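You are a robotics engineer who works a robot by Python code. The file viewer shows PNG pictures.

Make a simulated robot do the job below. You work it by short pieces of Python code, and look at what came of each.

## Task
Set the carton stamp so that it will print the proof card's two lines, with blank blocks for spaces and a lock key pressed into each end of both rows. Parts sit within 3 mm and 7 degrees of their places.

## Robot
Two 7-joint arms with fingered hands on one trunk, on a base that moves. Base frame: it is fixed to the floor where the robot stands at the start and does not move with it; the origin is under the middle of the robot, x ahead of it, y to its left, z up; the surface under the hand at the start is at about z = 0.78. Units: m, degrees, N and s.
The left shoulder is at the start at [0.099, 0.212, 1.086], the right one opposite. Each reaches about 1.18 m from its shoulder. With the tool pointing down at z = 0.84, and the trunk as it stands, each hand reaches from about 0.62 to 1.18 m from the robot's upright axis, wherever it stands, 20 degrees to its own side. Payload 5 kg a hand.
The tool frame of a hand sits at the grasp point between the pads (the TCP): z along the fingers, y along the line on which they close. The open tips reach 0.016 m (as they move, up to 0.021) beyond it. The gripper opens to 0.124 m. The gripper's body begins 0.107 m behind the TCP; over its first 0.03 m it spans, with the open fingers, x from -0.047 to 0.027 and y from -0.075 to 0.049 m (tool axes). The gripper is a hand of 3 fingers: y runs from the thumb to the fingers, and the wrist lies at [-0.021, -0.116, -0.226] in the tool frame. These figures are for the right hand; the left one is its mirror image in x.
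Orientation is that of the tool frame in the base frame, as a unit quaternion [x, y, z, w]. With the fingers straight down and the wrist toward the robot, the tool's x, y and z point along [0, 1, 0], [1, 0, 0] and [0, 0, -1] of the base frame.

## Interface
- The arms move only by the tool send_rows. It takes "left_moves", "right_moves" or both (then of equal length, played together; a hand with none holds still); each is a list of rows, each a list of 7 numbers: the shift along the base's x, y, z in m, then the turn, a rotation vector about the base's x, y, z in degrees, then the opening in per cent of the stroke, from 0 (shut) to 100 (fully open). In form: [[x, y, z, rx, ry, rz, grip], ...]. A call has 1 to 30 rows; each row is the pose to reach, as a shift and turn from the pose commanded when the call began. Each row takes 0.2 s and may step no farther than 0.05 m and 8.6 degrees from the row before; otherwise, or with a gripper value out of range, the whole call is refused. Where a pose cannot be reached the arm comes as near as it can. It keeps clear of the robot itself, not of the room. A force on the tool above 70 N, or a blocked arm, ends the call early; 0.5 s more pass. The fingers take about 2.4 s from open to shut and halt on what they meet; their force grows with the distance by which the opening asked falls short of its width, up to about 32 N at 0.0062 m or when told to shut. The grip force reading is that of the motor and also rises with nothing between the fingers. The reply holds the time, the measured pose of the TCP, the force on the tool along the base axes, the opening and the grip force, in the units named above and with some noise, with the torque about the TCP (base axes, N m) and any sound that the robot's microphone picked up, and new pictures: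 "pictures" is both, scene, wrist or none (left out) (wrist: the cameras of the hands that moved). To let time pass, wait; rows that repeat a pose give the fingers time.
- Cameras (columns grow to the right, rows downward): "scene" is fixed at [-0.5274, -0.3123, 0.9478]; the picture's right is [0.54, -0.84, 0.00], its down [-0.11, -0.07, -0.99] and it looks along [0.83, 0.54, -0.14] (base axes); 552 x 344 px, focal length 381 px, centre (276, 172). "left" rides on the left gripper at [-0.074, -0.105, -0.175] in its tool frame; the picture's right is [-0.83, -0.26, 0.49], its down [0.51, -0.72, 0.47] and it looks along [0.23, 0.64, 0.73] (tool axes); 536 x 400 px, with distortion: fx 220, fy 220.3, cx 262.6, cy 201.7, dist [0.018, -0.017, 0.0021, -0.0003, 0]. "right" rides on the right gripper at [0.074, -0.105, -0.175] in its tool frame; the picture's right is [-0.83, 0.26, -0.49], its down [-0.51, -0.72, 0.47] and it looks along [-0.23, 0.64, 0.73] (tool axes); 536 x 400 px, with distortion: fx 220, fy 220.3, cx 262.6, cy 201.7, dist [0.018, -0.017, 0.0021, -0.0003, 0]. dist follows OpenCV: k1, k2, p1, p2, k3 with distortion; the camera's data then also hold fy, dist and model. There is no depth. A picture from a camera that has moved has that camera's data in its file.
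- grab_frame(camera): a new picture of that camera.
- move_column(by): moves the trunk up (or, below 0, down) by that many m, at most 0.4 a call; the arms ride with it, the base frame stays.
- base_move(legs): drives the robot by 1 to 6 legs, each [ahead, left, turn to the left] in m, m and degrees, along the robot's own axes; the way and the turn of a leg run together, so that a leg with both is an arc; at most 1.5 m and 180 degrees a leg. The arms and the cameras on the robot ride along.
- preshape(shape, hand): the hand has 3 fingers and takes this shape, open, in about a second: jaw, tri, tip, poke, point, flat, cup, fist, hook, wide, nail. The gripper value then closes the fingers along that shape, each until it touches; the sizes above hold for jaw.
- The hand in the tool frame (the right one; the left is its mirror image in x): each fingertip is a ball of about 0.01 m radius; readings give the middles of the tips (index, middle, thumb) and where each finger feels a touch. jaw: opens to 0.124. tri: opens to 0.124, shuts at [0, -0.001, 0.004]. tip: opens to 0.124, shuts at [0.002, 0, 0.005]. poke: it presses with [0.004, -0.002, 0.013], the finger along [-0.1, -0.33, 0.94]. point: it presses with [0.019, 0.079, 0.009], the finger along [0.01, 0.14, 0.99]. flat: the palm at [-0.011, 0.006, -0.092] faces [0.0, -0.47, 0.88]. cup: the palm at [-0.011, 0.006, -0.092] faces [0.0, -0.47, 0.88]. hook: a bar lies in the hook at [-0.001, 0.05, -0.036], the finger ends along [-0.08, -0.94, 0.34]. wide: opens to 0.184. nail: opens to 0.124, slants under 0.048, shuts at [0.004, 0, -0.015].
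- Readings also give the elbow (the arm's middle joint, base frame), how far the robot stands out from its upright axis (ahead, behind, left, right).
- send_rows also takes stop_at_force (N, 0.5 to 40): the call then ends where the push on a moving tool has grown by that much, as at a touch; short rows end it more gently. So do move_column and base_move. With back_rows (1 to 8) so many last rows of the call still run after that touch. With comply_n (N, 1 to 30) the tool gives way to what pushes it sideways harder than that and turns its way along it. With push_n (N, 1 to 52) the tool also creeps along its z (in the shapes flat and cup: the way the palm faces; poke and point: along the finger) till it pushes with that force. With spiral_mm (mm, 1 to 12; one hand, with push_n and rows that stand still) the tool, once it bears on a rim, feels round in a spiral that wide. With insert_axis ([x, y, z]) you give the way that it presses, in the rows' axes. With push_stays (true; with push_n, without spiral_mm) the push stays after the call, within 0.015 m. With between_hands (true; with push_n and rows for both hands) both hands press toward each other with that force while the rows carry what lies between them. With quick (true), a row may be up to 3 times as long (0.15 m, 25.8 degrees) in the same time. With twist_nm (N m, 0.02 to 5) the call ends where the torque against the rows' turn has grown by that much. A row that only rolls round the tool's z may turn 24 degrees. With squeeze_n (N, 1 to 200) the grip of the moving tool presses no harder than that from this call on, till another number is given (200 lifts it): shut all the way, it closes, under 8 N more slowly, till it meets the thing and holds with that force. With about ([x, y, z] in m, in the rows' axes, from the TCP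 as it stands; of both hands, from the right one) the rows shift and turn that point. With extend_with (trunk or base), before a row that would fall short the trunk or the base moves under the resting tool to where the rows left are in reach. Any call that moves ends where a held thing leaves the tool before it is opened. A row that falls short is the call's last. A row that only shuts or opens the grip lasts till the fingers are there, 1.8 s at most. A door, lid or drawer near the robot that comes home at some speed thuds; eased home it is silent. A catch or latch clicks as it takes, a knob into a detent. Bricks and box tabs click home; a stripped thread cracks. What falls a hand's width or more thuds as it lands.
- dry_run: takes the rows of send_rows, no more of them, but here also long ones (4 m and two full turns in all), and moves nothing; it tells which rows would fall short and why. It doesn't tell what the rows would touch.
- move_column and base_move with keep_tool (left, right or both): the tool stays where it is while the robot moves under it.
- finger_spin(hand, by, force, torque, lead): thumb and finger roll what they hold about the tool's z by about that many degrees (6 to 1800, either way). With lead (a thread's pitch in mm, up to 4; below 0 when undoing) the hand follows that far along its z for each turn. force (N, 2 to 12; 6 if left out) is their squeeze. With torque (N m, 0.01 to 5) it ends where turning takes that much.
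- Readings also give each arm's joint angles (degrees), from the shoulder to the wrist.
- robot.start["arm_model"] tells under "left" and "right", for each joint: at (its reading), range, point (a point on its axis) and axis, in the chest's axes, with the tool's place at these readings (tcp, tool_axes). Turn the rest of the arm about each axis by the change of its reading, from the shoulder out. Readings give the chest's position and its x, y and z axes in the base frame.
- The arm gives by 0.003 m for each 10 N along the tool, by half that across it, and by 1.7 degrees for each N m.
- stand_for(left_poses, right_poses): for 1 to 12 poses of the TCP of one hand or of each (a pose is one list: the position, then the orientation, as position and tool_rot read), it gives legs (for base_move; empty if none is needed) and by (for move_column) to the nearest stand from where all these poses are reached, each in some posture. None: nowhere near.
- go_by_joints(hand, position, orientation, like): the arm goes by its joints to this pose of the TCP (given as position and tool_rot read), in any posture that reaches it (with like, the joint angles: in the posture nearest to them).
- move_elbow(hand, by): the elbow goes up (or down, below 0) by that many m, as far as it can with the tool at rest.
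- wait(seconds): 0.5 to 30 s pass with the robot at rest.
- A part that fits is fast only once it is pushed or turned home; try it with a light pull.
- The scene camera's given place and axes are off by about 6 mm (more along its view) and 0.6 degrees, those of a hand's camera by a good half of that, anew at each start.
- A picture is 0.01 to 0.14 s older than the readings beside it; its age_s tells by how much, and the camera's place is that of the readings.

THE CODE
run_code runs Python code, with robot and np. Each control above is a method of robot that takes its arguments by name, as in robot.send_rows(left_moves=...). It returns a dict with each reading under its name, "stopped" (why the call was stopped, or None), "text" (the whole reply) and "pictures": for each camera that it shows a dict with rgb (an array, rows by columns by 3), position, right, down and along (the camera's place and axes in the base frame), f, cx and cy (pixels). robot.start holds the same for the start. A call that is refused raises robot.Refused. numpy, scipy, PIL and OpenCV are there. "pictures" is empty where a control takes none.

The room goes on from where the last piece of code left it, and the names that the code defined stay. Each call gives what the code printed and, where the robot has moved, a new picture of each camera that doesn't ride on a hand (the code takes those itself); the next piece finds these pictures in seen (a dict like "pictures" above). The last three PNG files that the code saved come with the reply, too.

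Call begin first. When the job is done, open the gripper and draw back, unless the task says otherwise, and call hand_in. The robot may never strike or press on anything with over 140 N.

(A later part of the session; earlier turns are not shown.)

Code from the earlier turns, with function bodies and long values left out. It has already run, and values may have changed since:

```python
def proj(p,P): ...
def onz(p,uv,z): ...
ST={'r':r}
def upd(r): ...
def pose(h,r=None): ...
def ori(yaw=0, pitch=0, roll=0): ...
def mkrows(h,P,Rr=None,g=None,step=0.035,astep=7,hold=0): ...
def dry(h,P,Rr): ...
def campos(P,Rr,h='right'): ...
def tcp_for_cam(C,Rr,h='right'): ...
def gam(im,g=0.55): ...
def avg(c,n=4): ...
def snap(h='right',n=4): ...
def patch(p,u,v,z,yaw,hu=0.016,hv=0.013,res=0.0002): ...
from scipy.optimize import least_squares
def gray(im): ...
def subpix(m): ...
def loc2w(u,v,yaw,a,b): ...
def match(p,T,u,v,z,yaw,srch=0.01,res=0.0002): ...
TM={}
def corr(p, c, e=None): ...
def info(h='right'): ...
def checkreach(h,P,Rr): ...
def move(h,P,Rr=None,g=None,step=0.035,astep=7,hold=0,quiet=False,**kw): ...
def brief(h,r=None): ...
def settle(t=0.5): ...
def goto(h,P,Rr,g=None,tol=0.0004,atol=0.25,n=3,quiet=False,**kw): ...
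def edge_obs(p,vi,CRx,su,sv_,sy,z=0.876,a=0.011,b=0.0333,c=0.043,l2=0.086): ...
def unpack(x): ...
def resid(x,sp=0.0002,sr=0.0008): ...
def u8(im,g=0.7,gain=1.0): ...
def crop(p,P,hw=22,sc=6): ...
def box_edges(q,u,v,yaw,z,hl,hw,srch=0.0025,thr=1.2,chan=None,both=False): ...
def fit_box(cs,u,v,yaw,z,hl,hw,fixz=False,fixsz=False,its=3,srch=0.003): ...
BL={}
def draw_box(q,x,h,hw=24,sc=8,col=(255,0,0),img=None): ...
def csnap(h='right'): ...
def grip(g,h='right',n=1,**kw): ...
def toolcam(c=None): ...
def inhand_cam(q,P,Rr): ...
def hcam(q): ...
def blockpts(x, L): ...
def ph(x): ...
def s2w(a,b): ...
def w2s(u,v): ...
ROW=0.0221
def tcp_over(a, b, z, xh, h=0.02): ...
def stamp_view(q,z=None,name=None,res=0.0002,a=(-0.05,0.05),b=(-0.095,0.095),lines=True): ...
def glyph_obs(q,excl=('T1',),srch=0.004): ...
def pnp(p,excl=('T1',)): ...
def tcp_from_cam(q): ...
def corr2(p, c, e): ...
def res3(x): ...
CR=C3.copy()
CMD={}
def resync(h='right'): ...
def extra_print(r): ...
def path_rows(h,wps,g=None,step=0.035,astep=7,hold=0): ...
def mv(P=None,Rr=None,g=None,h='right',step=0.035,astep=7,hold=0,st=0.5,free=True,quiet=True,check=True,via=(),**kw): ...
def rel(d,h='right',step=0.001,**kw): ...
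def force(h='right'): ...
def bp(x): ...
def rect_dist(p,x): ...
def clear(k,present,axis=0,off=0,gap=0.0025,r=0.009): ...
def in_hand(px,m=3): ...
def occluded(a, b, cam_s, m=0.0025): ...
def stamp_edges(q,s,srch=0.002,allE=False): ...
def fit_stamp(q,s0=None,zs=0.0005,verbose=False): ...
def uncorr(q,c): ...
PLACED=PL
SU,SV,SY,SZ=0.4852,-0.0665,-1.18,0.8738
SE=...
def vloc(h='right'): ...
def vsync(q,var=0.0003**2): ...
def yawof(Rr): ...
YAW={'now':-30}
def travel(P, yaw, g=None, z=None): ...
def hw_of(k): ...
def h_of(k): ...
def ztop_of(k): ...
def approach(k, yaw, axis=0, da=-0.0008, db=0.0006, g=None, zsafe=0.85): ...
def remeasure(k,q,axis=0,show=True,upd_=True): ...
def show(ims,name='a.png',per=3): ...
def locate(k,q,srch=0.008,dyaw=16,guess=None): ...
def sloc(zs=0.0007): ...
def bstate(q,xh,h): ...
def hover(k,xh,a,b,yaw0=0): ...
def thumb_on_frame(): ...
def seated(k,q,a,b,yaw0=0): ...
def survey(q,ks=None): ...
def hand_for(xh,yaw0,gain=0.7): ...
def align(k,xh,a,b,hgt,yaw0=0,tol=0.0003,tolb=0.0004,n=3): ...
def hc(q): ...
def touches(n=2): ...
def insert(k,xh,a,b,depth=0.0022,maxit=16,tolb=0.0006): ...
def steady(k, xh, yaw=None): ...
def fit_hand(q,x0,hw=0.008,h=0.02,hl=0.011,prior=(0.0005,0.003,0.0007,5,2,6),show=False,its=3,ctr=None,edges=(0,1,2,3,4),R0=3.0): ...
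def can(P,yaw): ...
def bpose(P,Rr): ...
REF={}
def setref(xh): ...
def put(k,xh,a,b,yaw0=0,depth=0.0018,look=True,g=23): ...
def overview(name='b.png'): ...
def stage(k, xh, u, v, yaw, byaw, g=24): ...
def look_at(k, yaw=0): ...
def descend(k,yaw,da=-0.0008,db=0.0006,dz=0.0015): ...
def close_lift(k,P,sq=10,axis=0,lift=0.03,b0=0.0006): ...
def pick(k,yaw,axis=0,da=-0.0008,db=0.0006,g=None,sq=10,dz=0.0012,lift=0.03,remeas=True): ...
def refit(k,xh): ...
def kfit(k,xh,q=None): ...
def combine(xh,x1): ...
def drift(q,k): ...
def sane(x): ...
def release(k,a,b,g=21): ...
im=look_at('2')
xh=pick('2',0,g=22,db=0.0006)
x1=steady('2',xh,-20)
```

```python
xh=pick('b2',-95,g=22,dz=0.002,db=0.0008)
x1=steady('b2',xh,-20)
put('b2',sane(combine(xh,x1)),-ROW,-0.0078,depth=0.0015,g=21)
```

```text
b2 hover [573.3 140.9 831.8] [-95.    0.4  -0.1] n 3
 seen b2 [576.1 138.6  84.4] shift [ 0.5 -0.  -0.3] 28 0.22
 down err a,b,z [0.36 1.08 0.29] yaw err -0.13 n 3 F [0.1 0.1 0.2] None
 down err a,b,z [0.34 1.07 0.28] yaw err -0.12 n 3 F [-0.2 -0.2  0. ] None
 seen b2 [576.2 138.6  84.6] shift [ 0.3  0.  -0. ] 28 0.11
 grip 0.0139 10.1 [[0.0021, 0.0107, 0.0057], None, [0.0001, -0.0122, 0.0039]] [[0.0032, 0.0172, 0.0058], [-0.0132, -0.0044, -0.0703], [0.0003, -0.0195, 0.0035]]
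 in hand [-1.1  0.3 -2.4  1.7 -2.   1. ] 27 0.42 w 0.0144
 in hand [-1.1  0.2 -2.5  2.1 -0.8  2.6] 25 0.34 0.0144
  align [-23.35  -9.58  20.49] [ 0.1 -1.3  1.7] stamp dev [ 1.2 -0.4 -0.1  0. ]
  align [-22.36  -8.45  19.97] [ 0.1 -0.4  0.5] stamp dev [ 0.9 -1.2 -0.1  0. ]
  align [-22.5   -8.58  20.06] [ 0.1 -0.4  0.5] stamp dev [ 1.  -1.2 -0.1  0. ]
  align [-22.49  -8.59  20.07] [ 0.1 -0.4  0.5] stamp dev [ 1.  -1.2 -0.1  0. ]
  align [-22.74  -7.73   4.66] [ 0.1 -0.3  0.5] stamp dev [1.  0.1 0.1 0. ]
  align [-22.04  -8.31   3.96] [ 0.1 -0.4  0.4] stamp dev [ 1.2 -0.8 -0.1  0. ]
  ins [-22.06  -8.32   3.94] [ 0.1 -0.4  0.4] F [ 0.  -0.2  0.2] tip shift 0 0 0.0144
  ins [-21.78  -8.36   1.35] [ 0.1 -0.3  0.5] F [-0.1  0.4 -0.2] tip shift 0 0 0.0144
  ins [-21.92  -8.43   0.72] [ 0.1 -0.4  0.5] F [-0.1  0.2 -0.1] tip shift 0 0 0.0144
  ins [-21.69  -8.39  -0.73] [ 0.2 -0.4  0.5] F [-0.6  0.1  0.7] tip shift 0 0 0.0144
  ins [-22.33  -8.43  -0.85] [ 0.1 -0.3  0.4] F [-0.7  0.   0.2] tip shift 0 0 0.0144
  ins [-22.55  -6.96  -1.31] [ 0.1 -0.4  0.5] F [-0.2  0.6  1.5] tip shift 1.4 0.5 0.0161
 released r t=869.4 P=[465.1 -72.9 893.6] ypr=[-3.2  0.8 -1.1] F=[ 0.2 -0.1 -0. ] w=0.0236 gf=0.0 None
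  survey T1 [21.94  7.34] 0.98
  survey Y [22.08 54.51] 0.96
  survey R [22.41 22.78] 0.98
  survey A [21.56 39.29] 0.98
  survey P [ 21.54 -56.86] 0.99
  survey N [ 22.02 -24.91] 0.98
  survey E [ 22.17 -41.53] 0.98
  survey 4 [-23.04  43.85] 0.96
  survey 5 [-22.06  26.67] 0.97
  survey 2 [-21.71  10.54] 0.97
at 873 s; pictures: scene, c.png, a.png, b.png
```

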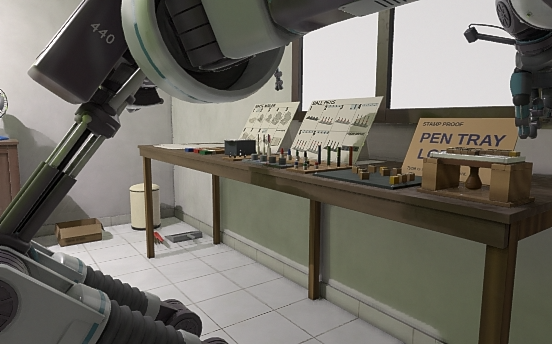

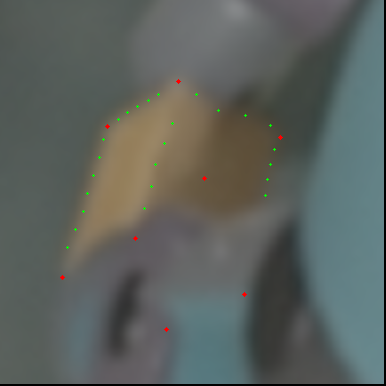

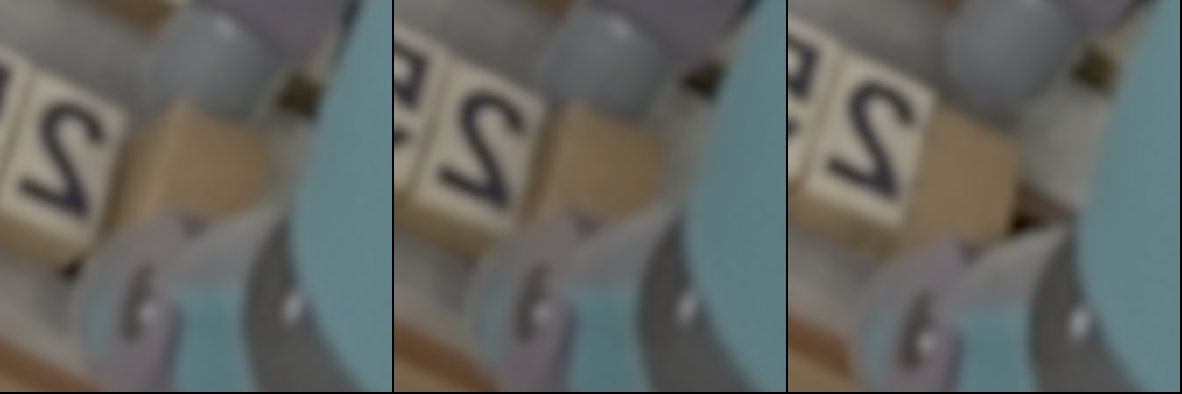

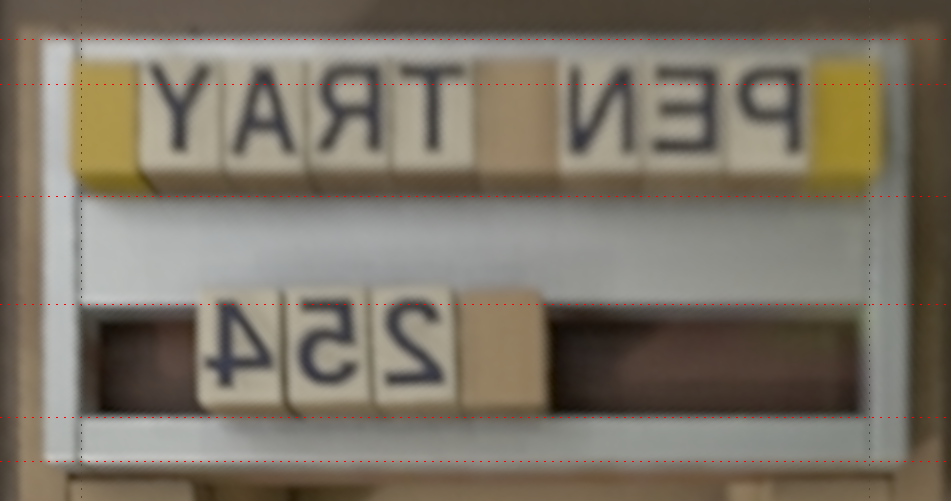

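```python
PLACED['b2']=(-ROW,-0.0057)
xh=pick('7',-94,axis=1,g=18,dz=0.0005)
stage('7',xh,0.50,0.185,YAW['now'],BL['7'][2],g=20)
im=look_at('7'); show([im],'b.png')
```

```text
7 hover [483.  121.3 833.7] [-94.5   0.1  -0.1] n 4
 seen 7 [482.3 118.9  -3.7] shift [ 0.1 -0.1  0.6] 26 0.29
 down err a,b,z [ 0.7  -0.25 -0.02] yaw err -0.0 n 4 F [ 0.1 -0.2 -0.2] None
 seen 7 [482.5 118.8  -4.6] shift [ 0.2 -0.1 -0.6] 28 0.16
 grip 0.0096 10.0 [[0.0035, 0.0072, 0.0049], None, [0.0, -0.0098, 0.0036]] [[0.0026, 0.0134, 0.0064], [-0.0123, -0.0034, -0.0702], [0.0, -0.0171, 0.0023]]
 in hand [-0.2  1.3 -0.4  2.6 -0.7 -0. ] 28 0.24 w 0.009
 set down r t=890.7 P=[500.6 183.9 807.8] ypr=[-93.7  -0.6   0.4] F=[ 0.4 -0.   1.7] w=0.0094 gf=9.7
  open None
 located 7 [498.8 184.4   0.6] 0.99 n 6
at 899 s; pictures: scene, a.png, b.png
```

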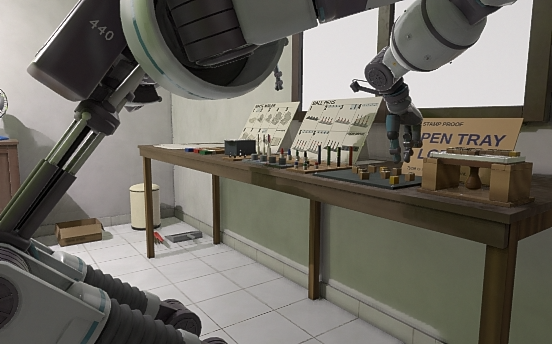

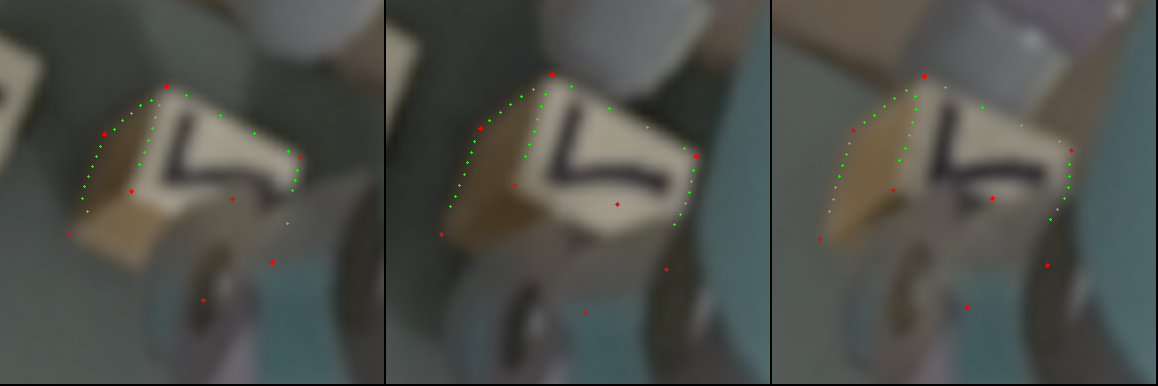

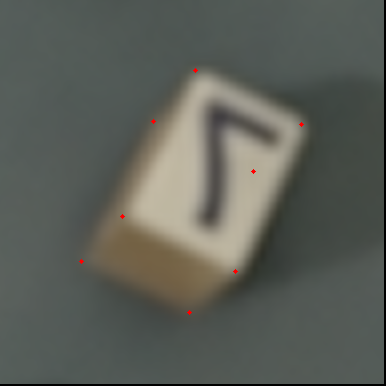

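```python
xh=pick('7',0,g=22,db=0.0006)
x1=steady('7',xh,-20)
put('7',sane(combine(xh,x1)),-ROW,0.0613,g=21,depth=0.0025)
```

```text
7 hover [499.2 182.3 832.9] [ 0.6 -0.1 -0.3] n 6
 seen 7 [499.4 184.2  -0.6] shift [ 0.6 -0.2 -1.2] 26 0.12
 down err a,b,z [-0.48  0.66  0.71] yaw err 0.17 n 6 F [-0.  -0.1 -0.1] None
 down err a,b,z [ 0.33  0.6  -1.16] yaw err 0.08 n 6 F [-0.3 -0.2 -0. ] None
 seen 7 [499.3 184.3  -0.7] shift [ 0.3  0.  -0.7] 28 0.19
 grip 0.0158 9.6 [[0.0026, 0.0107, 0.0052], None, [0.0006, -0.0119, 0.0031]] [[0.0022, 0.0169, 0.0058], [-0.0127, -0.0026, -0.0705], [-0.0004, -0.0204, 0.0026]]
 in hand [-0.1  0.  -0.   0.9 -0.1  0. ] 28 0.27 w 0.0158
 in hand [-0.3  0.5 -0.1 -0.4 -0.  -0.1] 27 0.25 0.0159
  align [-23.38  59.71  20.36] [-0.3 -0.2  0.2] stamp dev [-0.7  2.2 -0.   0.8]
  align [-21.6   60.29  18.93] [-0.2 -0.3  0.1] stamp dev [-0.1  0.7 -0.3  2.7]
  align [-22.6   61.21  21.06] [-0.3 -0.2  0.2] stamp dev [ 1.3  0.8 -0.1  0.2]
  drift 0.14 0.45 2.3 0.97 0.0159
  align [-22.42  61.58  21.12] [ 1.  -0.2  0.1] stamp dev [ 1.3  0.8 -0.   0.1]
  align [-21.96  62.02   2.96] [ 0.5  0.2 -0.4] stamp dev [-0.1  0.  -0.   2.2]
  align [-22.57  61.02   3.68] [ 0.5  0.2 -0.4] stamp dev [-0.6  1.5 -0.1  1.9]
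  drift 0.1 0.45 2.5 0.96 0.0159
  ins [-22.52  61.08   3.85] [ 0.6  0.2 -0.4] F [ 0.2  0.  -0.3] tip shift 0 0 0.0159
  ins [-21.93  61.38   1.82] [ 0.6  0.1 -0.3] F [0.  0.4 0.2] tip shift 0 0 0.0159
  ins [-21.86  61.12   0.4 ] [ 0.6  0.2 -0.3] F [-0.2 -0.2  0.1] tip shift 0 0 0.0159
  ins [-21.98  61.25  -0.25] [ 0.6  0.1 -0.2] F [-0.1  0.  -0.1] tip shift 0 0 0.0159
  ins [-21.95  61.09  -1.65] [ 0.6  0.3 -0.3] F [-0.1  0.1  0. ] tip shift 0 0 0.0159
  ins [-22.03  61.05  -1.51] [ 0.7  0.3 -0.3] F [-0.3 -0.1  0.1] tip shift 0 0 0.0159
  ins [-22.23  60.92  -2.33] [ 0.9  0.1 -0.3] F [ 0.1 -0.   0.8] tip shift 0 0 0.0159
  ins [-21.8   61.09  -2.5 ] [ 0.7  0.  -0.3] F [ 0.4 -0.5  2.4] tip shift 3.0 0.3 0.0159
 released r t=931.6 P=[465.3  -2.6 893.7] ypr=[-2.3  0.1 -0.1] F=[-0.5  0.2 -0. ] w=0.0248 gf=0.0 None
  survey T1 [21.94  7.26] 0.98
  survey Y [21.98 54.53] 0.95
  survey R [22.42 22.66] 0.99
  survey A [21.63 39.  ] 0.98
  survey P [ 21.52 -56.88] 0.99
  survey N [ 22.01 -24.94] 0.98
  survey E [ 22.19 -41.53] 0.97
  survey 4 [-22.98  43.88] 0.96
  survey 5 [-22.02  26.66] 0.96
  survey 2 [-21.69  10.58] 0.97
  survey 7 [-22.73  62.25] 0.97
at 936 s; pictures: scene, c.png, a.png, b.png
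```

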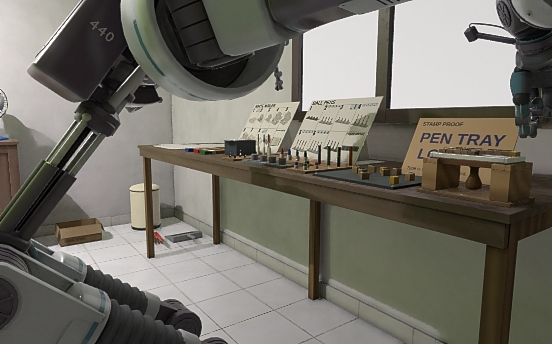

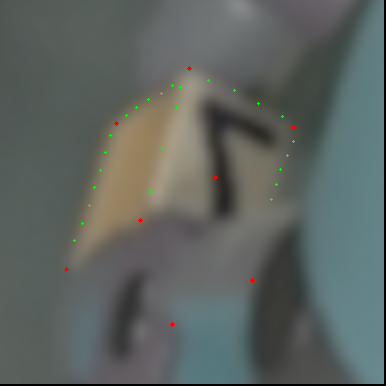

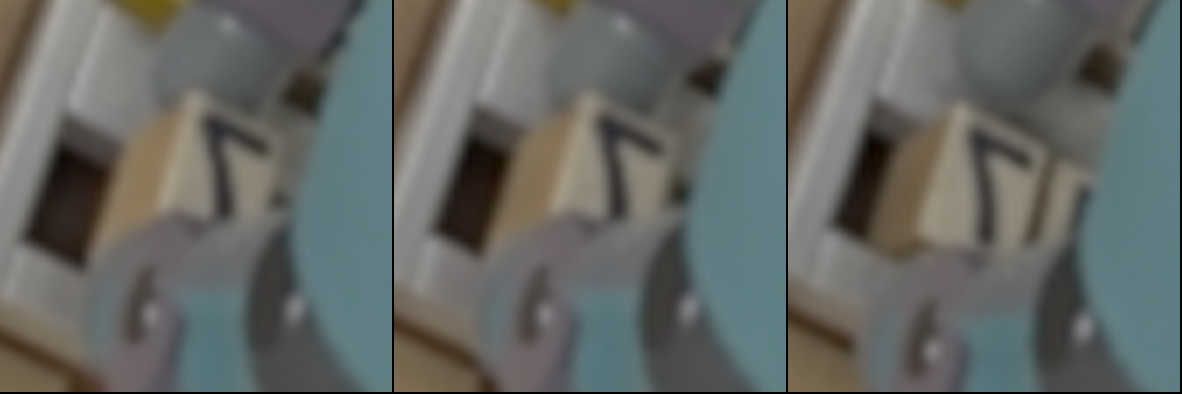

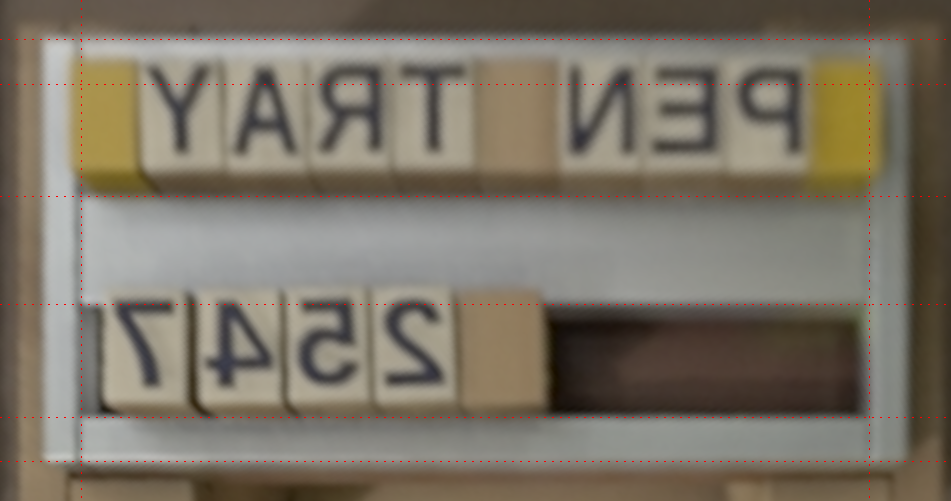

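```python
xh=pick('T2',-4,g=22,db=0.0006)
x1=steady('T2',xh,-20)
put('T2',sane(combine(xh,x1)),-ROW,-0.0238,g=21)
```

```text
T2 hover [522.2 121.2 833.5] [-4.3  0.   0.1] n 6
 seen T2 [522.1 121.7  -5.5] shift [ 0.   0.1 -0.9] 27 0.22
 down err a,b,z [ 0.24 -0.56  0.15] yaw err -0.36 n 6 F [0.4 0.4 0.3] None
 seen T2 [522.2 121.6  -5.1] shift [ 0.1 -0.1 -0.1] 28 0.23
 grip 0.0154 10.0 [[0.0019, 0.0099, 0.0044], None, [0.0006, -0.0126, 0.0045]] [[0.0021, 0.0176, 0.0043], [-0.0119, -0.0048, -0.0672], [0.0, -0.02, 0.0046]]
 in hand [ 0.2  1.2 -1.3  1.6 -0.9 -0.4] 28 0.21 w 0.0154
 in hand [-0.3  1.9 -1.3  0.5 -0.  -0.7] 25 0.2 0.0122
  align [-21.68 -22.4   19.2 ] [-0.4 -0.3 -0.5] stamp dev [-0.  -0.2  0.  -0. ]
  align [-22.14 -23.61  19.1 ] [-0.3 -0.3 -0.5] stamp dev [-0.  -0.4  0.  -0. ]
  drift -0.14 0.42 2.5 0.95 0.0124
  align [-22.27 -23.3   19.1 ] [ 1.1 -0.3 -0.5] stamp dev [-0.  -0.4  0.  -0. ]
  align [-21.87 -24.73   5.61] [ 0.6 -0.3 -0.5] stamp dev [0.  0.2 0.  0. ]
  align [-22.54 -24.16   4.53] [-0.4 -0.2  0.3] stamp dev [-0.  -0.2  0.  -0. ]
  drift -0.18 0.34 4.2 0.94 0.0114
  ins [-22.6  -24.31   4.53] [ 0.6 -0.2  0.3] F [-0.   0.1  0.1] tip shift 0 0 0.0114
  ins [-21.59 -24.32   2.91] [ 0.7 -0.2  0.2] F [-0.1 -0.  -0.1] tip shift 0 0 0.0114
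  ins [-20.78 -24.27   0.21] [ 0.6 -0.2  0.2] F [ 0.2 -0.3  0.1] tip shift 0 0 0.0114
  ins [-22.4  -24.52  -1.06] [ 0.7 -0.1  0.2] F [1.1 0.2 0.7] tip shift 0 0 0.0113
  ins [-23.17 -24.36  -0.06] [ 0.7 -0.3  0.2] F [ 0.6 -0.   0.5] tip shift 0 0 0.0113
  ins [-22.95 -23.99  -2.87] [ 0.7 -0.3  0.2] F [ 0.1 -0.1 -0. ] tip shift 0 0 0.0113
 released r t=965.9 P=[461.7 -90.6 892.4] ypr=[-4.1  0.3  0.9] F=[-0.3 -0.1  0.4] w=0.0265 gf=0.0 None
  survey T1 [21.96  7.22] 0.98
  survey Y [22.12 54.44] 0.95
  survey R [22.47 22.6 ] 0.98
  survey A [21.75 38.95] 0.97
  survey P [ 21.57 -56.92] 0.99
  survey N [ 22.63 -24.98] 0.98
  survey E [ 22.29 -41.58] 0.98
  survey 4 [-22.82  43.87] 0.96
  survey 5 [-21.87  26.66] 0.97
  survey 2 [-21.56  10.6 ] 0.97
  survey 7 [-22.59  62.22] 0.97
  survey T2 [-22.7  -23.61] 0.99
at 970 s; pictures: scene, c.png, a.png, b.png
```

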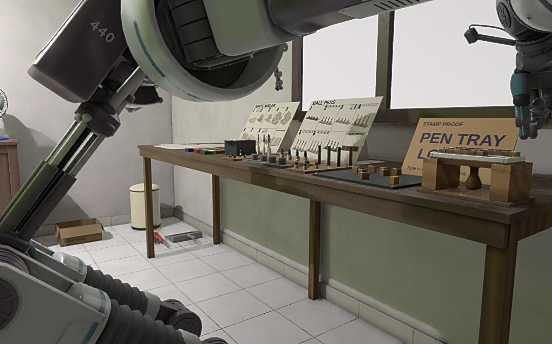

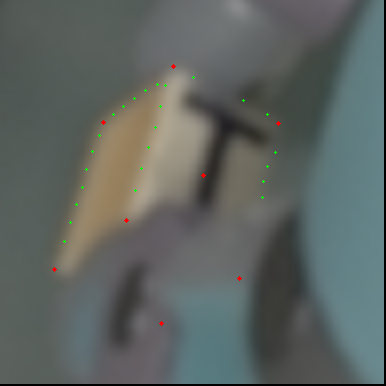

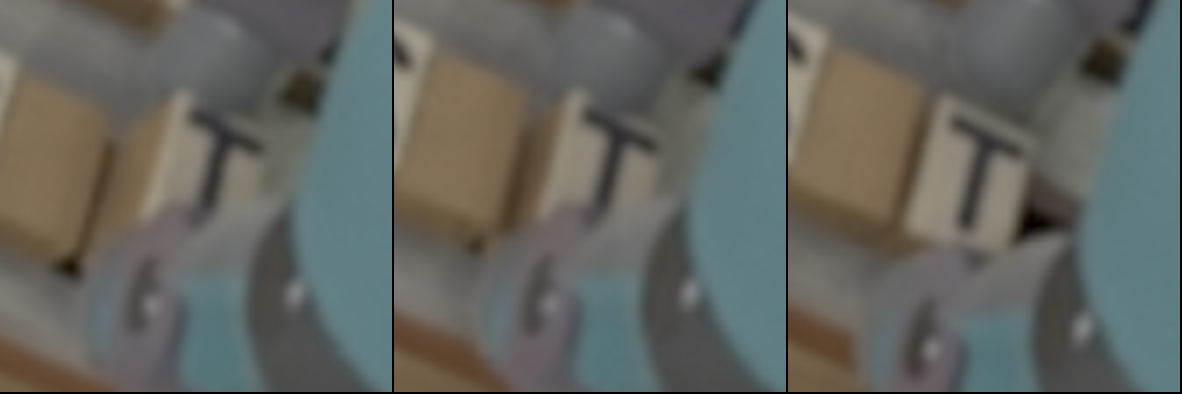

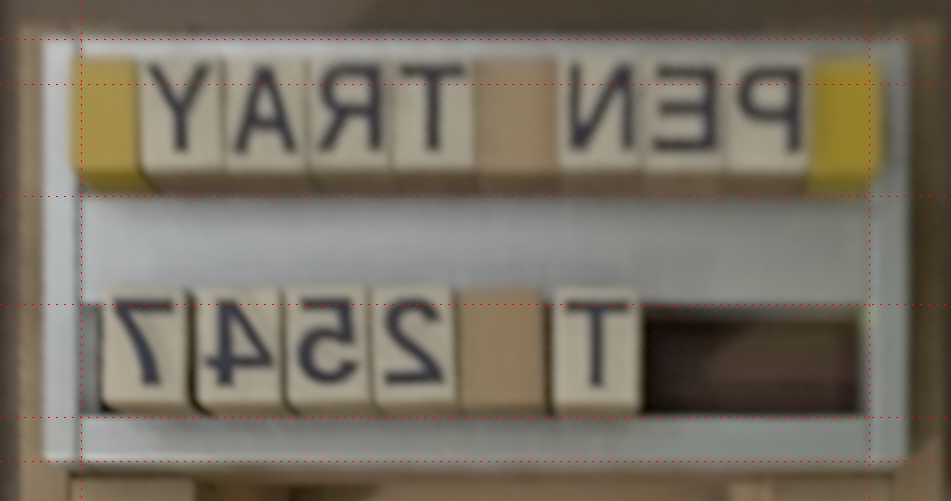

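```python
LM={}
ZG=0.0119
def survey(q,ks=None,quiet=False):
    out=[]
    for k in ks or list(PLACED):
        if k not in TM: continue
        a,b=PLACED[k]; w=s2w(a,b); px=proj(q,[*w,SZ+0.012])
        if in_hand(px,8): continue
        u,v,s=match(q,TM[k],w[0],w[1],SZ+ZG,SY,0.004); ab=w2s(u,v)
        out.append('%s(%.1f,%.1f|%.2f)'%(k,ab[0]*1000,ab[1]*1000,s))
        if s>0.85: PLACED[k]=(a,ab[1]); LM[k]=np.array([u,v,SZ+ZG])
    if not quiet: print('  survey',' '.join(out))
sloc_edges=sloc
def sloc(lm=True,skip=()):
    if not lm: return sloc_edges()
    p=snap('right',3); q=corr(p,CR); G=[]
    for k,X in LM.items():
        if k in skip: continue
        px=proj(q,X)
        if not(15<px[0]<520 and 15<px[1]<385) or in_hand(px,14): continue
        u,v,s=match(q,TM[k],*X,SY,0.003)
        if s>0.88: G.append((X,proj(q,[u,v,X[2]])))
    e=np.zeros(6)
    for it in range(2):
        O=stamp_edges(corr2(p,CR,e),[SU,SV,SY,SZ],0.003 if (it==0 and not G) else 0.0015) if (it or not G) else []
        def f(e):
            c=corr2(p,CR,e); r=[e[:3]/0.0008,e[3:]/0.001]
            if G: r.append((proj(c,np.array([g[0] for g in G]))-np.array([g[1] for g in G])).ravel()/0.15)
            if O:
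                ei=np.array([o[0] for o in O]); P=onz(c,np.array([o[1] for o in O]),SZ); a,b=w2s(P[:,0],P[:,1])
                r.append((np.where(ei<6,a,b)-np.array([SE[i][1] for i in ei]))/np.array([0.001 if o[2] else (0.00025 if o[0]<6 else 0.0004) for o in O]))
            return np.concatenate(r)
        e=least_squares(f,e,loss='soft_l1',x_scale=0.001).x
    ST['sfit']=np.array([SU,SV,SY,SZ])-np.array([e[0],e[1],np.degrees(e[5]),e[2]]); ST['nlm']=(len(G),len(O))
    return corr2(p,CR,e)
def overview(name='b.png'):
    travel([0.50,-0.165,0.93],0,z=max(0.93,CMD['right'][0][2])); q=sloc(False); print('  dev',np.round((ST['sfit']-[SU,SV,SY,SZ])*[1000,1000,1,1000],1)); survey(q); stamp_view(q,name=name); return q
q=overview(); fit_stamp(q,verbose=True)
print({k:np.round(np.array(v)*1000,1).tolist() for k,v in PLACED.items()})
import inspect
src_ins=None
def insert(k,xh,a,b,depth=0.0022,maxit=16,tolb=0.0006):
    h=h_of(k); flip=1; T0=touches(3)
    for i in range(maxit):
        q=sloc(); B,e=bstate(q,xh,h); F=force(); th=(0,0)
        if touches(1) is None: raise Exception('lost the block')
        if F[2]>1.0:
            T=touches(3)-T0; F=force(); th=(round((T[1]+T[2])*707,1),round((-T[4]+T[5])*707,1))
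        print('  ins',np.round(B*1000,2),np.round(e,1),'F',np.round(F,1),'tip shift',*th,ST['r']['right_width'],ST['nlm'])
        if B[2]<-depth or (max(th)>max(1.1,0.7*F[2]) and B[2]<-0.0003): return True,q,B
        da=a-B[0]; db=b-B[1]
        if F[2]>1.3:
            if B[2]>0.0015: return False,q,B
            if abs(da)<0.0002: da=0.0004*flip; flip=-flip*1.5
            d=[np.clip(da,-0.001,0.001),0.65*db if abs(db)>0.0004 else 0,0.0004 if F[2]>3 else 0]
        else:
            if B[2]<-0.0008: da=0
            dz=-min(0.002,max(0.0008,B[2]-0.0008)) if B[2]>0 else -0.0008
            d=[0.65*da if abs(da)>0.00015 else 0,0.65*db if abs(db)>tolb else 0,dz]
        rel([*loc2w(0,0,SY,d[0],d[1]),d[2]],free=False,step=0.001)
    return False,q,B
xh=pick('O',-30,g=22,db=0.0006)
x1=steady('O',xh,-20)
```

```text
dev [ 0.6 -0.2 -0.2  0.3]
  survey T1(22.0,7.2|0.98) Y(22.1,54.4|0.96) R(22.5,22.6|0.99) A(21.7,39.0|0.98) P(21.6,-56.9|0.99) N(22.6,-25.0|0.98) E(22.3,-41.6|0.98) 4(-22.8,43.9|0.97) 5(-21.9,26.7|0.97) 2(-21.6,10.6|0.98) 7(-22.6,62.2|0.97) T2(-22.7,-23.6|0.99)
    {1: (5, 0.02), 6: (7, 0.0), 7: (6, 0.02)}
{'T1': [22.1, 7.2], 'Y': [22.1, 54.4], 'R': [22.1, 22.6], 'b1': [22.1, -9.1], 'A': [22.1, 39.0], 'P': [22.1, -56.9], 'N': [22.1, -25.0], 'E': [22.1, -41.6], 'k2': [22.1, -72.1], 'k3': [22.1, 69.9], '4': [-22.1, 43.9], '5': [-22.1, 26.7], '2': [-22.1, 10.6], 'b2': [-22.1, -5.7], '7': [-22.1, 62.2], 'T2': [-22.1, -23.6]}
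O hover [436.9 205.  832.7] [-29.8   0.3  -0.2] n 5
 seen O [438.8 208.9 -28.4] shift [0.4 0.7 1.6] 26 0.2
 down err a,b,z [-0.08  2.26  0.16] yaw err -0.1 n 5 F [-0.   0.2  0.2] None
 down err a,b,z [-0.29  0.22 -0.16] yaw err -0.1 n 4 F [-0.1  0.2 -0.1] None
 seen O [438.8 209.1 -28.4] shift [0.1 0.5 0.8] 28 0.28
 grip 0.0188 9.9 [[0.0019, 0.0123, 0.0047], None, [0.0002, -0.0109, 0.0031]] [[0.0018, 0.0184, 0.0046], [-0.0123, -0.0035, -0.0709], [-0.001, -0.0183, 0.0028]]
 in hand [ 0.7  0.9 -1.   2.3 -0.8 -0.2] 24 0.23 w 0.0188
 in hand [ 0.6  1.6 -0.9 -0.1 -0.9  0.2] 25 0.26 0.0188
at 984 s; pictures: scene, b.png, a.png, c.png
```

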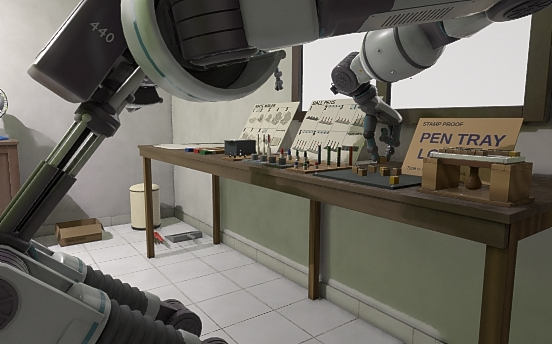

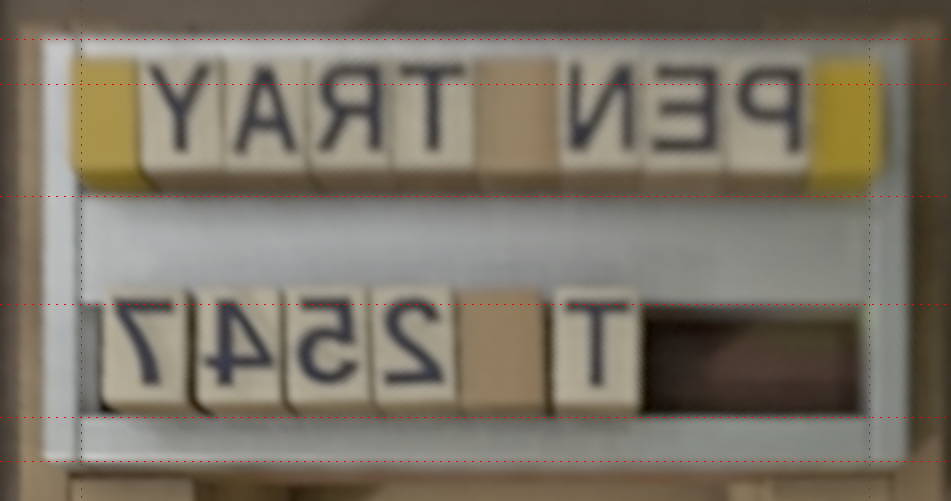

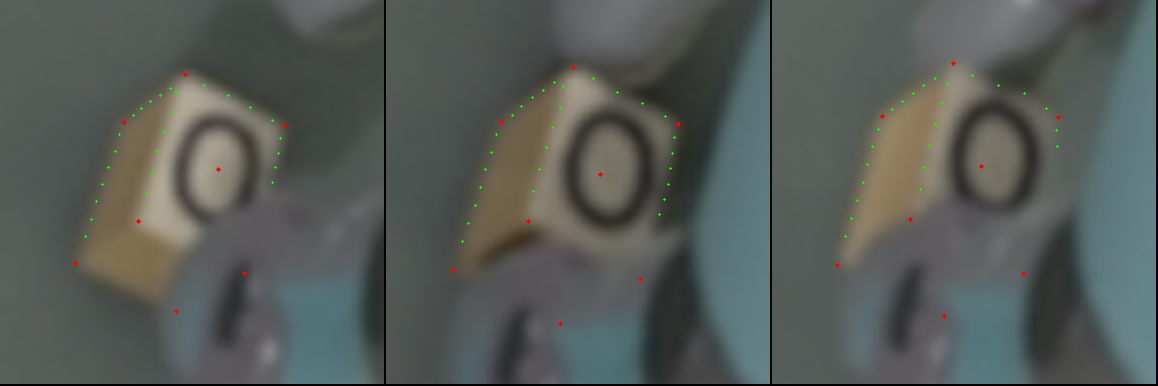

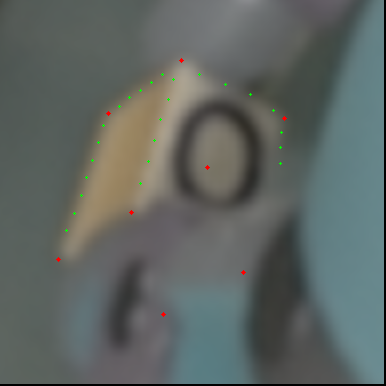

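```python
def overview(name='b.png',lm=True):
    travel([0.50,-0.175,0.93],0,z=max(0.93,CMD['right'][0][2])); q=sloc(lm); print('  dev',np.round((ST['sfit']-[SU,SV,SY,SZ])*[1000,1000,1,1000],1)); survey(q); stamp_view(q,name=name); return q
put('O',sane(combine(xh,x1)),-ROW,-0.0416,g=21)
```

```text
align [-21.79 -43.08  19.18] [ 0.  -0.8 -0.1] stamp dev [ 0.4  0.6 -0.   0.1]
  align [-22.13 -41.69  20.31] [ 0.  -0.7 -0.2] stamp dev [-0.1  0.1 -0.   0. ]
  drift -0.17 0.15 8.0 0.94 0.018
  align [-22.31 -41.85  20.31] [ 4.8 -0.7 -0.2] stamp dev [-0.1  0.1 -0.   0. ]
  align [-22.43 -42.14   4.2 ] [-0.  -0.3 -0.3] stamp dev [-0.1 -1.  -0.  -0.2]
  align [-21.84 -41.36   4.04] [-0.  -0.2 -0.2] stamp dev [ 0.5 -0.2 -0.  -0.2]
  drift -0.25 0.14 8.0 0.94 0.018
  ins [-21.94 -41.36   4.06] [-0.  -0.2 -0.2] F [ 0.2 -0.2  0.3] tip shift 0 0 0.016 (8, 10)
  ins [-22.57 -42.21   2.85] [-0.  -0.3 -0.3] F [-0.1 -0.3 -0.4] tip shift 0 0 0.016 (8, 10)
  ins [-22.68 -40.88   1.72] [-0.  -0.2 -0.2] F [ 0.  -0.2 -0. ] tip shift 0 0 0.016 (8, 10)
  ins [-22.4  -41.16   0.39] [-0.1 -0.2 -0.1] F [-0.7 -0.3  0.8] tip shift 0 0 0.016 (8, 10)
  ins [-22.08 -41.66   0.11] [-0.  -0.3 -0.1] F [-1.1 -0.   1.5] tip shift -0.0 0.1 0.0161 (8, 10)
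  ins [-22.02 -41.67   0.07] [-0.  -0.3 -0.1] F [-1.   0.1  1.7] tip shift 0.4 0.4 0.0161 (8, 10)
  ins [-22.27 -41.63  -0.84] [ 0.  -0.3 -0.1] F [-1.  -0.1  0.2] tip shift 0 0 0.0164 (8, 10)
  ins [-22.39 -41.54  -1.18] [ 0.  -0.4 -0.1] F [-0.3 -0.1  1.4] tip shift 0.3 0.7 0.0164 (8, 10)
  ins [-22.04 -41.36  -1.29] [ 0.1 -0.2 -0.2] F [-1.9 -0.1  0.1] tip shift -0.0 0.3 0.0162 (8, 10)
  ins [-22.29 -41.4   -1.86] [-0.  -0.2 -0.2] F [-0.8  0.   0.8] tip shift 0 0 0.0164 (8, 10)
 released r t=1010.9 P=[ 462.7 -105.1  892.3] ypr=[-6.9  0.4 -0. ] F=[-0.3 -0.  -0.2] w=0.0268 gf=0.0 None
  dev [ 1.4  0.7 -0.  -0.2]
  survey T1(22.0,7.2|0.98) Y(22.1,54.4|0.96) R(22.5,22.6|0.98) A(21.8,38.9|0.98) P(21.5,-57.0|0.99) N(22.6,-24.9|0.98) E(22.6,-41.6|0.98) 4(-22.8,43.9|0.96) 5(-21.9,26.7|0.96) 2(-21.6,10.6|0.97) 7(-22.6,62.2|0.97) T2(-22.7,-23.5|0.98) O(-22.5,-40.1|0.98)
at 1015 s; pictures: scene, a.png, b.png
```

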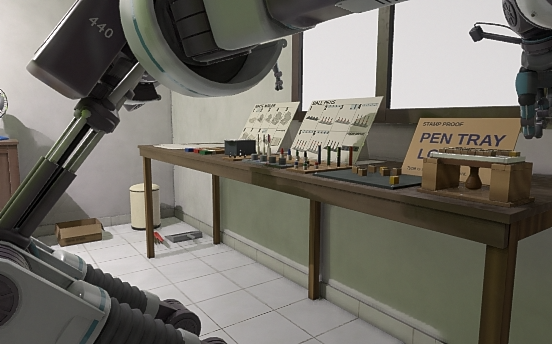

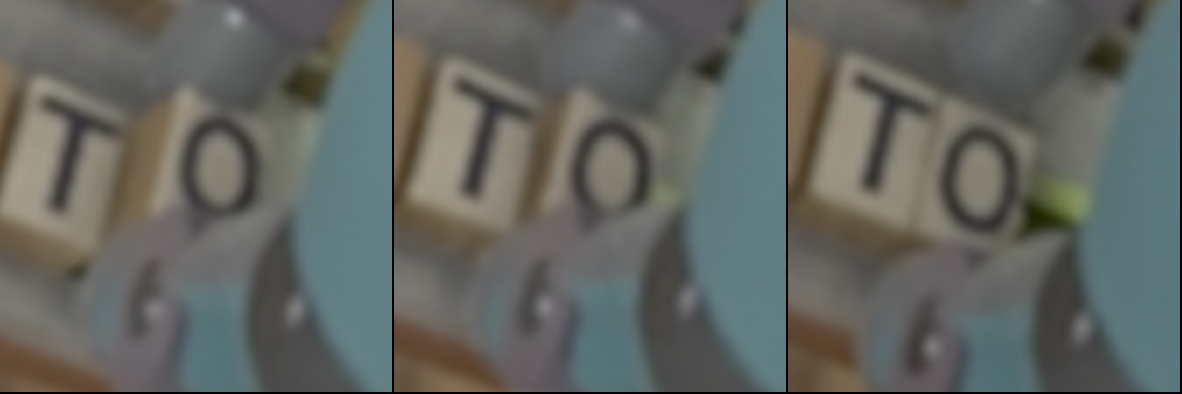

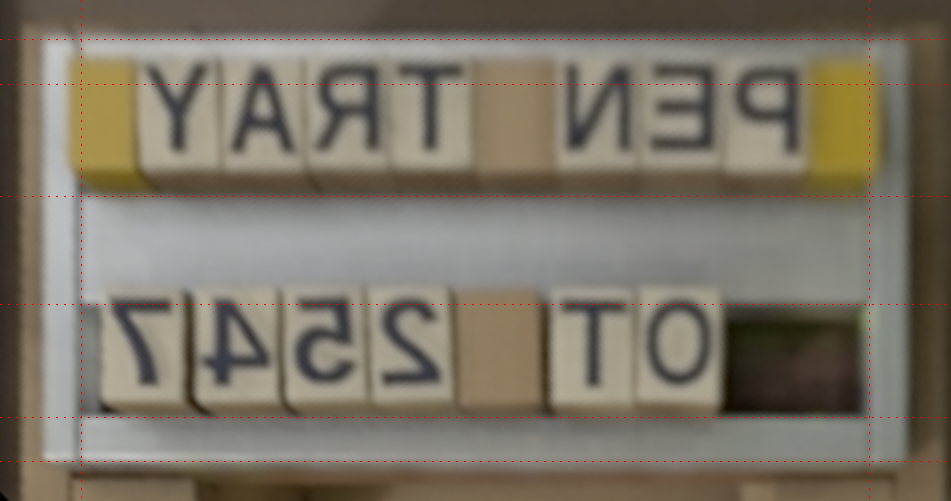

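```python
_drift=drift
def drift(q,k):
    x=_drift(q,k); x[3]=REF['xh'][3]+np.clip(x[3]-REF['xh'][3],-1.5,1.5); return x
xh=pick('L',13,axis=1,g=18,dz=0.0005)
stage('L',xh,0.50,0.185,YAW['now']-BL['L'][2],xh[3],g=20)
im=look_at('L'); show([im],'b.png')
xh=pick('L',0,g=22,db=0.0006)
x1=steady('L',xh,-20)
```

```text
L hover [577.8 291.5 834.8] [12.5 -0.1 -0. ] n 3
 seen L [576.  292.2 102.8] shift [ 0.2  0.1 -0. ] 22 0.2
 down err a,b,z [-0.48  1.24  0.01] yaw err 0.26 n 3 F [-0.3  0.1  0.1] None
 down err a,b,z [-0.6  -0.12  0.1 ] yaw err 0.3 n 3 F [-0.1 -0.3 -0.2] None
 seen L [575.7 292.3 102.7] shift [-0.2  0.1 -0.2] 27 0.28
 grip 0.0137 9.9 [[0.0034, 0.007, 0.0046], None, [0.0008, -0.0079, 0.0035]] [[0.0022, 0.0145, 0.0053], [-0.013, -0.0035, -0.0675], [0.0004, -0.017, 0.003]]
 in hand [-0.1  1.8 -0.5  0.3 -0.9 -0.8] 25 0.21 w 0.0117
 set down r t=1034.7 P=[499.5 185.  810.1] ypr=[-90.    0.1  -0.1] F=[-0.   0.1  1.1] w=0.0123 gf=9.7
  open None
 located L [497.5 186.1   1.8] 0.98 n 4
L hover [498.5 186.4 834.1] [1.5 0.3 0.2] n 4
 seen L [497.2 185.9   1.7] shift [-0.3 -0.2 -0.1] 25 0.22
 down err a,b,z [ 0.2   0.14 -1.24] yaw err 0.3 n 4 F [-0.2  0.2 -0. ] None
 down err a,b,z [0.09 0.14 0.01] yaw err 0.24 n 4 F [-0.2  0.2  0. ] None
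 seen L [497.2 185.9   1.5] shift [-0.1 -0.1 -0.3] 28 0.3
 grip 0.0177 9.9 [[0.002, 0.0101, 0.0052], None, [0.0008, -0.0106, 0.0029]] [[0.0031, 0.0174, 0.0049], [-0.0124, -0.004, -0.0695], [0.0, -0.02, 0.0024]]
 in hand [-0.4  1.4 -1.1 -0.1 -1.7  0.8] 27 0.36 w 0.0169
 in hand [-0.5  1.7 -1.1 -0.5 -1.3  0.2] 26 0.39 0.0168
at 1054 s; pictures: scene, b.png, a.png, c.png
```

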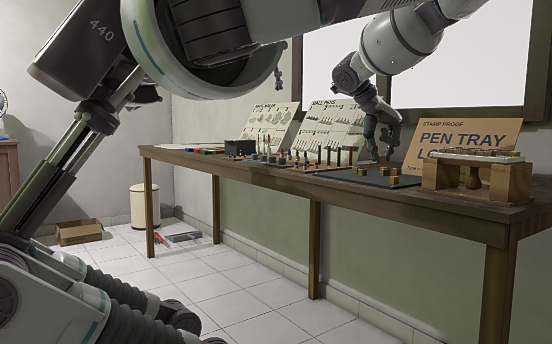

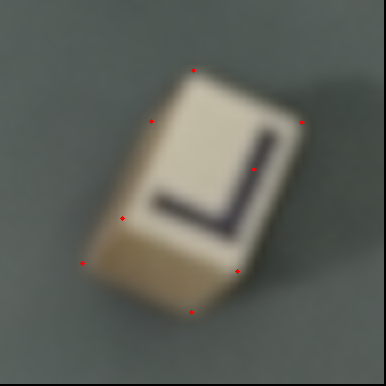

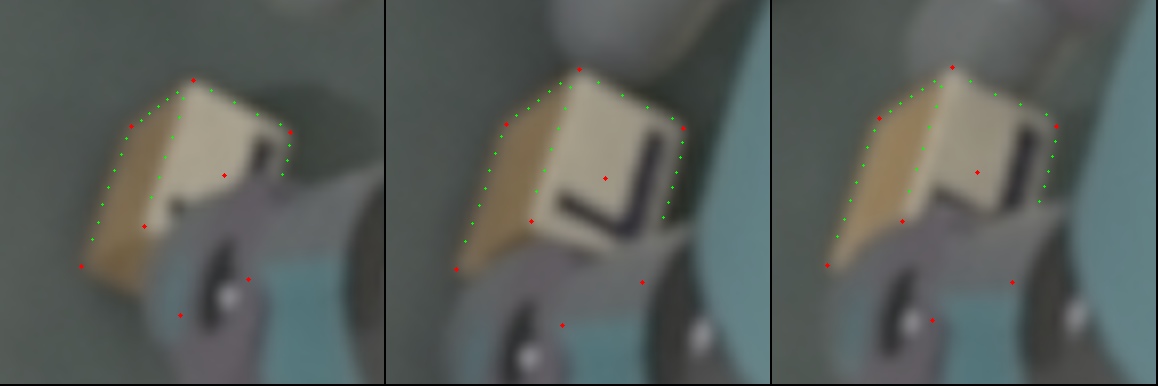

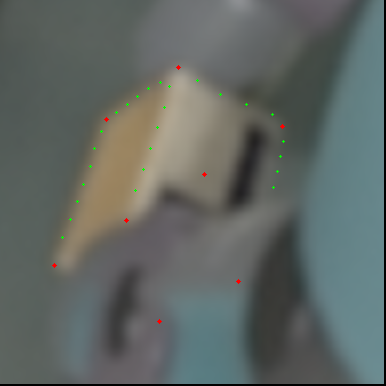

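```python
put('L',sane(combine(xh,x1)),-ROW,-0.0581,g=21)
```

```text
align [-23.19 -58.11  21.08] [-0.1 -1.5  0.6] stamp dev [ 0.5  0.5  0.  -1.6]
  align [-22.62 -58.21  20.14] [-0.1 -0.6  0.1] stamp dev [ 1.2  0.4  0.  -0.1]
  drift 0.07 -0.32 1.9 0.94 0.0169
  align [-22.55 -58.6   20.14] [ 1.  -0.5  0.1] stamp dev [ 1.2  0.4  0.  -0.1]
  align [-22.16 -59.24   3.24] [ 0.4 -0.4  0. ] stamp dev [ 0.4 -0.3 -0.  -1.2]
  align [-21.46 -58.43   3.84] [ 0.4 -0.6  0.1] stamp dev [ 0.4  0.1 -0.  -0.5]
  drift 0.12 -0.36 1.9 0.94 0.0169
  ins [-21.42 -58.42   3.83] [ 0.4 -0.6  0.1] F [-0.2  0.   0.3] tip shift 0 0 0.0169 (9, 10)
  ins [-22.15 -57.84   1.8 ] [ 0.4 -0.5  0.1] F [ 0.2  0.3 -0.2] tip shift 0 0 0.0169 (9, 10)
  ins [-22.04 -57.4    0.81] [ 0.4 -0.5  0.1] F [-0.3  0.4 -0.2] tip shift 0 0 0.0169 (9, 10)
  ins [-22.12 -57.43   0.1 ] [ 0.4 -0.5  0.1] F [-0.4 -0.3  0.3] tip shift 0 0 0.0169 (9, 10)
  ins [-22.71 -58.2   -1.04] [ 0.4 -0.6  0.1] F [-0.1 -0.2 -0.1] tip shift 0 0 0.0169 (9, 10)
  ins [-22.74 -58.22  -1.91] [ 0.4 -0.6  0. ] F [0.1 0.3 0.1] tip shift 0 0 0.0169 (9, 10)
 released r t=1071.5 P=[ 463.6 -124.1  893.7] ypr=[-1.6  0.9 -0.3] F=[-0.2  0.  -0.1] w=0.0265 gf=0.1 None
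  dev [ 0.6  1.2  0.  -0.2]
  survey T1(22.0,7.2|0.98) Y(22.0,54.4|0.96) R(22.5,22.6|0.98) A(21.7,38.9|0.98) P(22.0,-56.9|0.99) N(22.5,-24.9|0.98) E(22.6,-41.6|0.98) 4(-22.7,43.9|0.97) 5(-21.9,26.7|0.96) 2(-21.6,10.6|0.97) 7(-22.6,62.2|0.97) T2(-22.7,-23.5|0.98) O(-22.5,-40.1|0.99) L(-22.1,-57.6|0.99)
at 1075 s; pictures: scene, a.png, b.png
```

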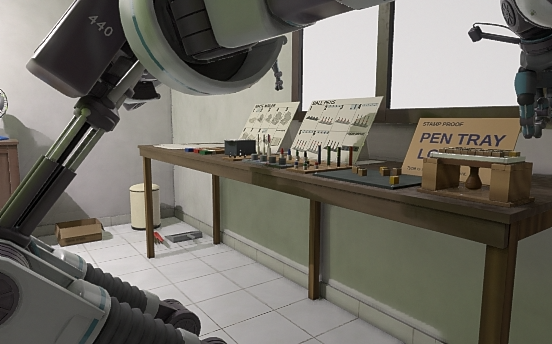

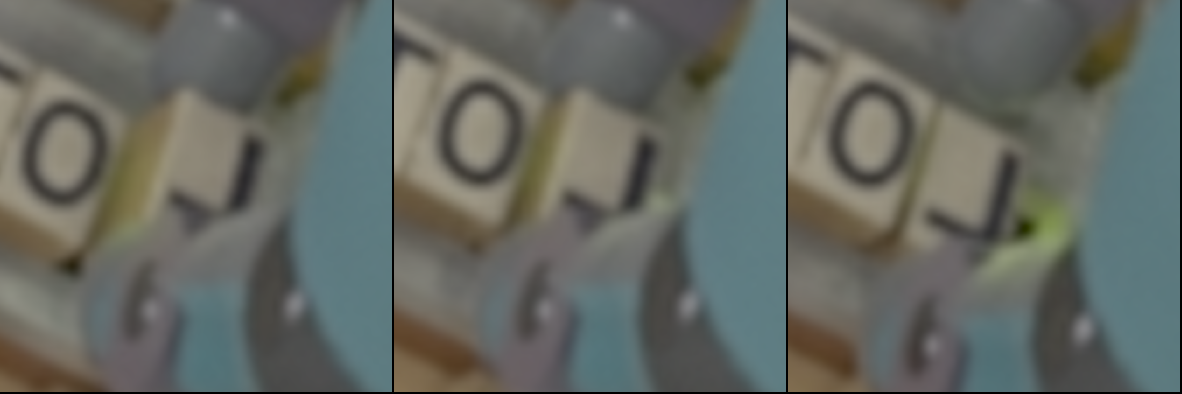

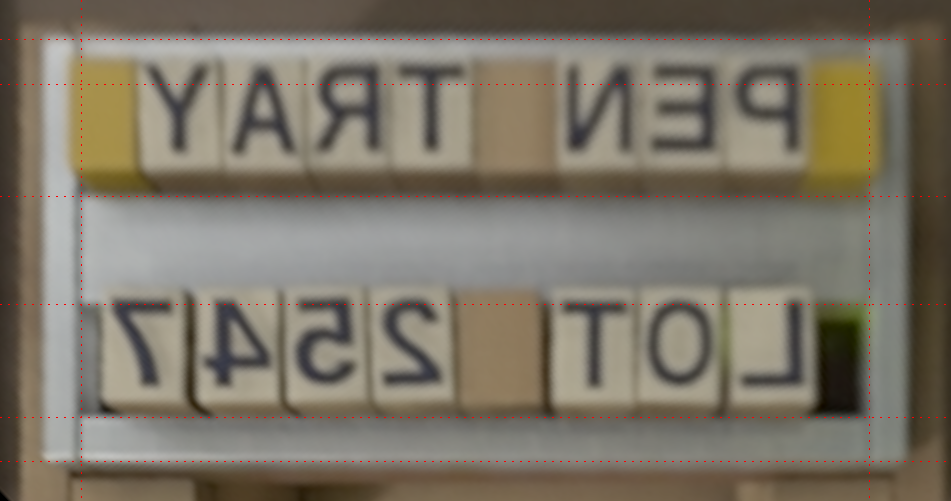

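```python
xh=pick('k4',0,g=22,dz=0.002,db=0.0008)
x1=steady('k4',xh,-20)
x1[5]=0.3; hover('k4',x1,-ROW,0.0800)
x,n,er,im=fit_hand(csnap(),x1,hw=0.007,h=h_of('k2'),prior=(0.0008,0.002,0.0002,2,1.5,1.0),show=True,R0=2.0); print(ph(x),n,er,ST['r']['right_width']); T=touches(3); print(np.round(T*1000,1))
show([im],'b.png')
```

```text
k4 hover [440.  112.  831.3] [-0.8  0.1 -0.1] n 4
 seen k4 [441.  113.2  -1.1] shift [-0.3  0.  -0.7] 25 0.21
 down err a,b,z [ 1.94  0.17 -0.11] yaw err -0.08 n 4 F [ 0.2  0.3 -0.2] None
 seen k4 [441.9 113.1  -1.6] shift [ 0.8 -0.1 -0.9] 26 0.29
 grip 0.0169 10.0 [[0.0022, 0.0102, 0.0048], None, [-0.0002, -0.0116, 0.0021]] [[0.002, 0.017, 0.0046], [-0.0125, -0.0039, -0.0705], [0.0002, -0.0197, 0.0022]]
 in hand [ 0.1  0.4 -2.   1.9  0.   1.8] 27 0.43 w 0.0169
 in hand [-0.   0.9 -2.1 -0.4 -0.1  2.6] 26 0.47 0.017
  align [-22.81  80.38  18.93] [-0.2  0.2  0.5] stamp dev [-0.7 -0.3 -0.   0.6]
  align [-22.47  80.22  20.55] [-0.2  0.2  0.5] stamp dev [-0.4  1.3 -0.  -1.8]
[ 0.2  0.6 -2.2  0.1  0.6  0.2] 27 0.5754340241895556 0.0169
[  1.8  10.8   4.9   0.2 -11.1   3.5]
at 1092 s; pictures: scene, a.png, c.png, b.png
```

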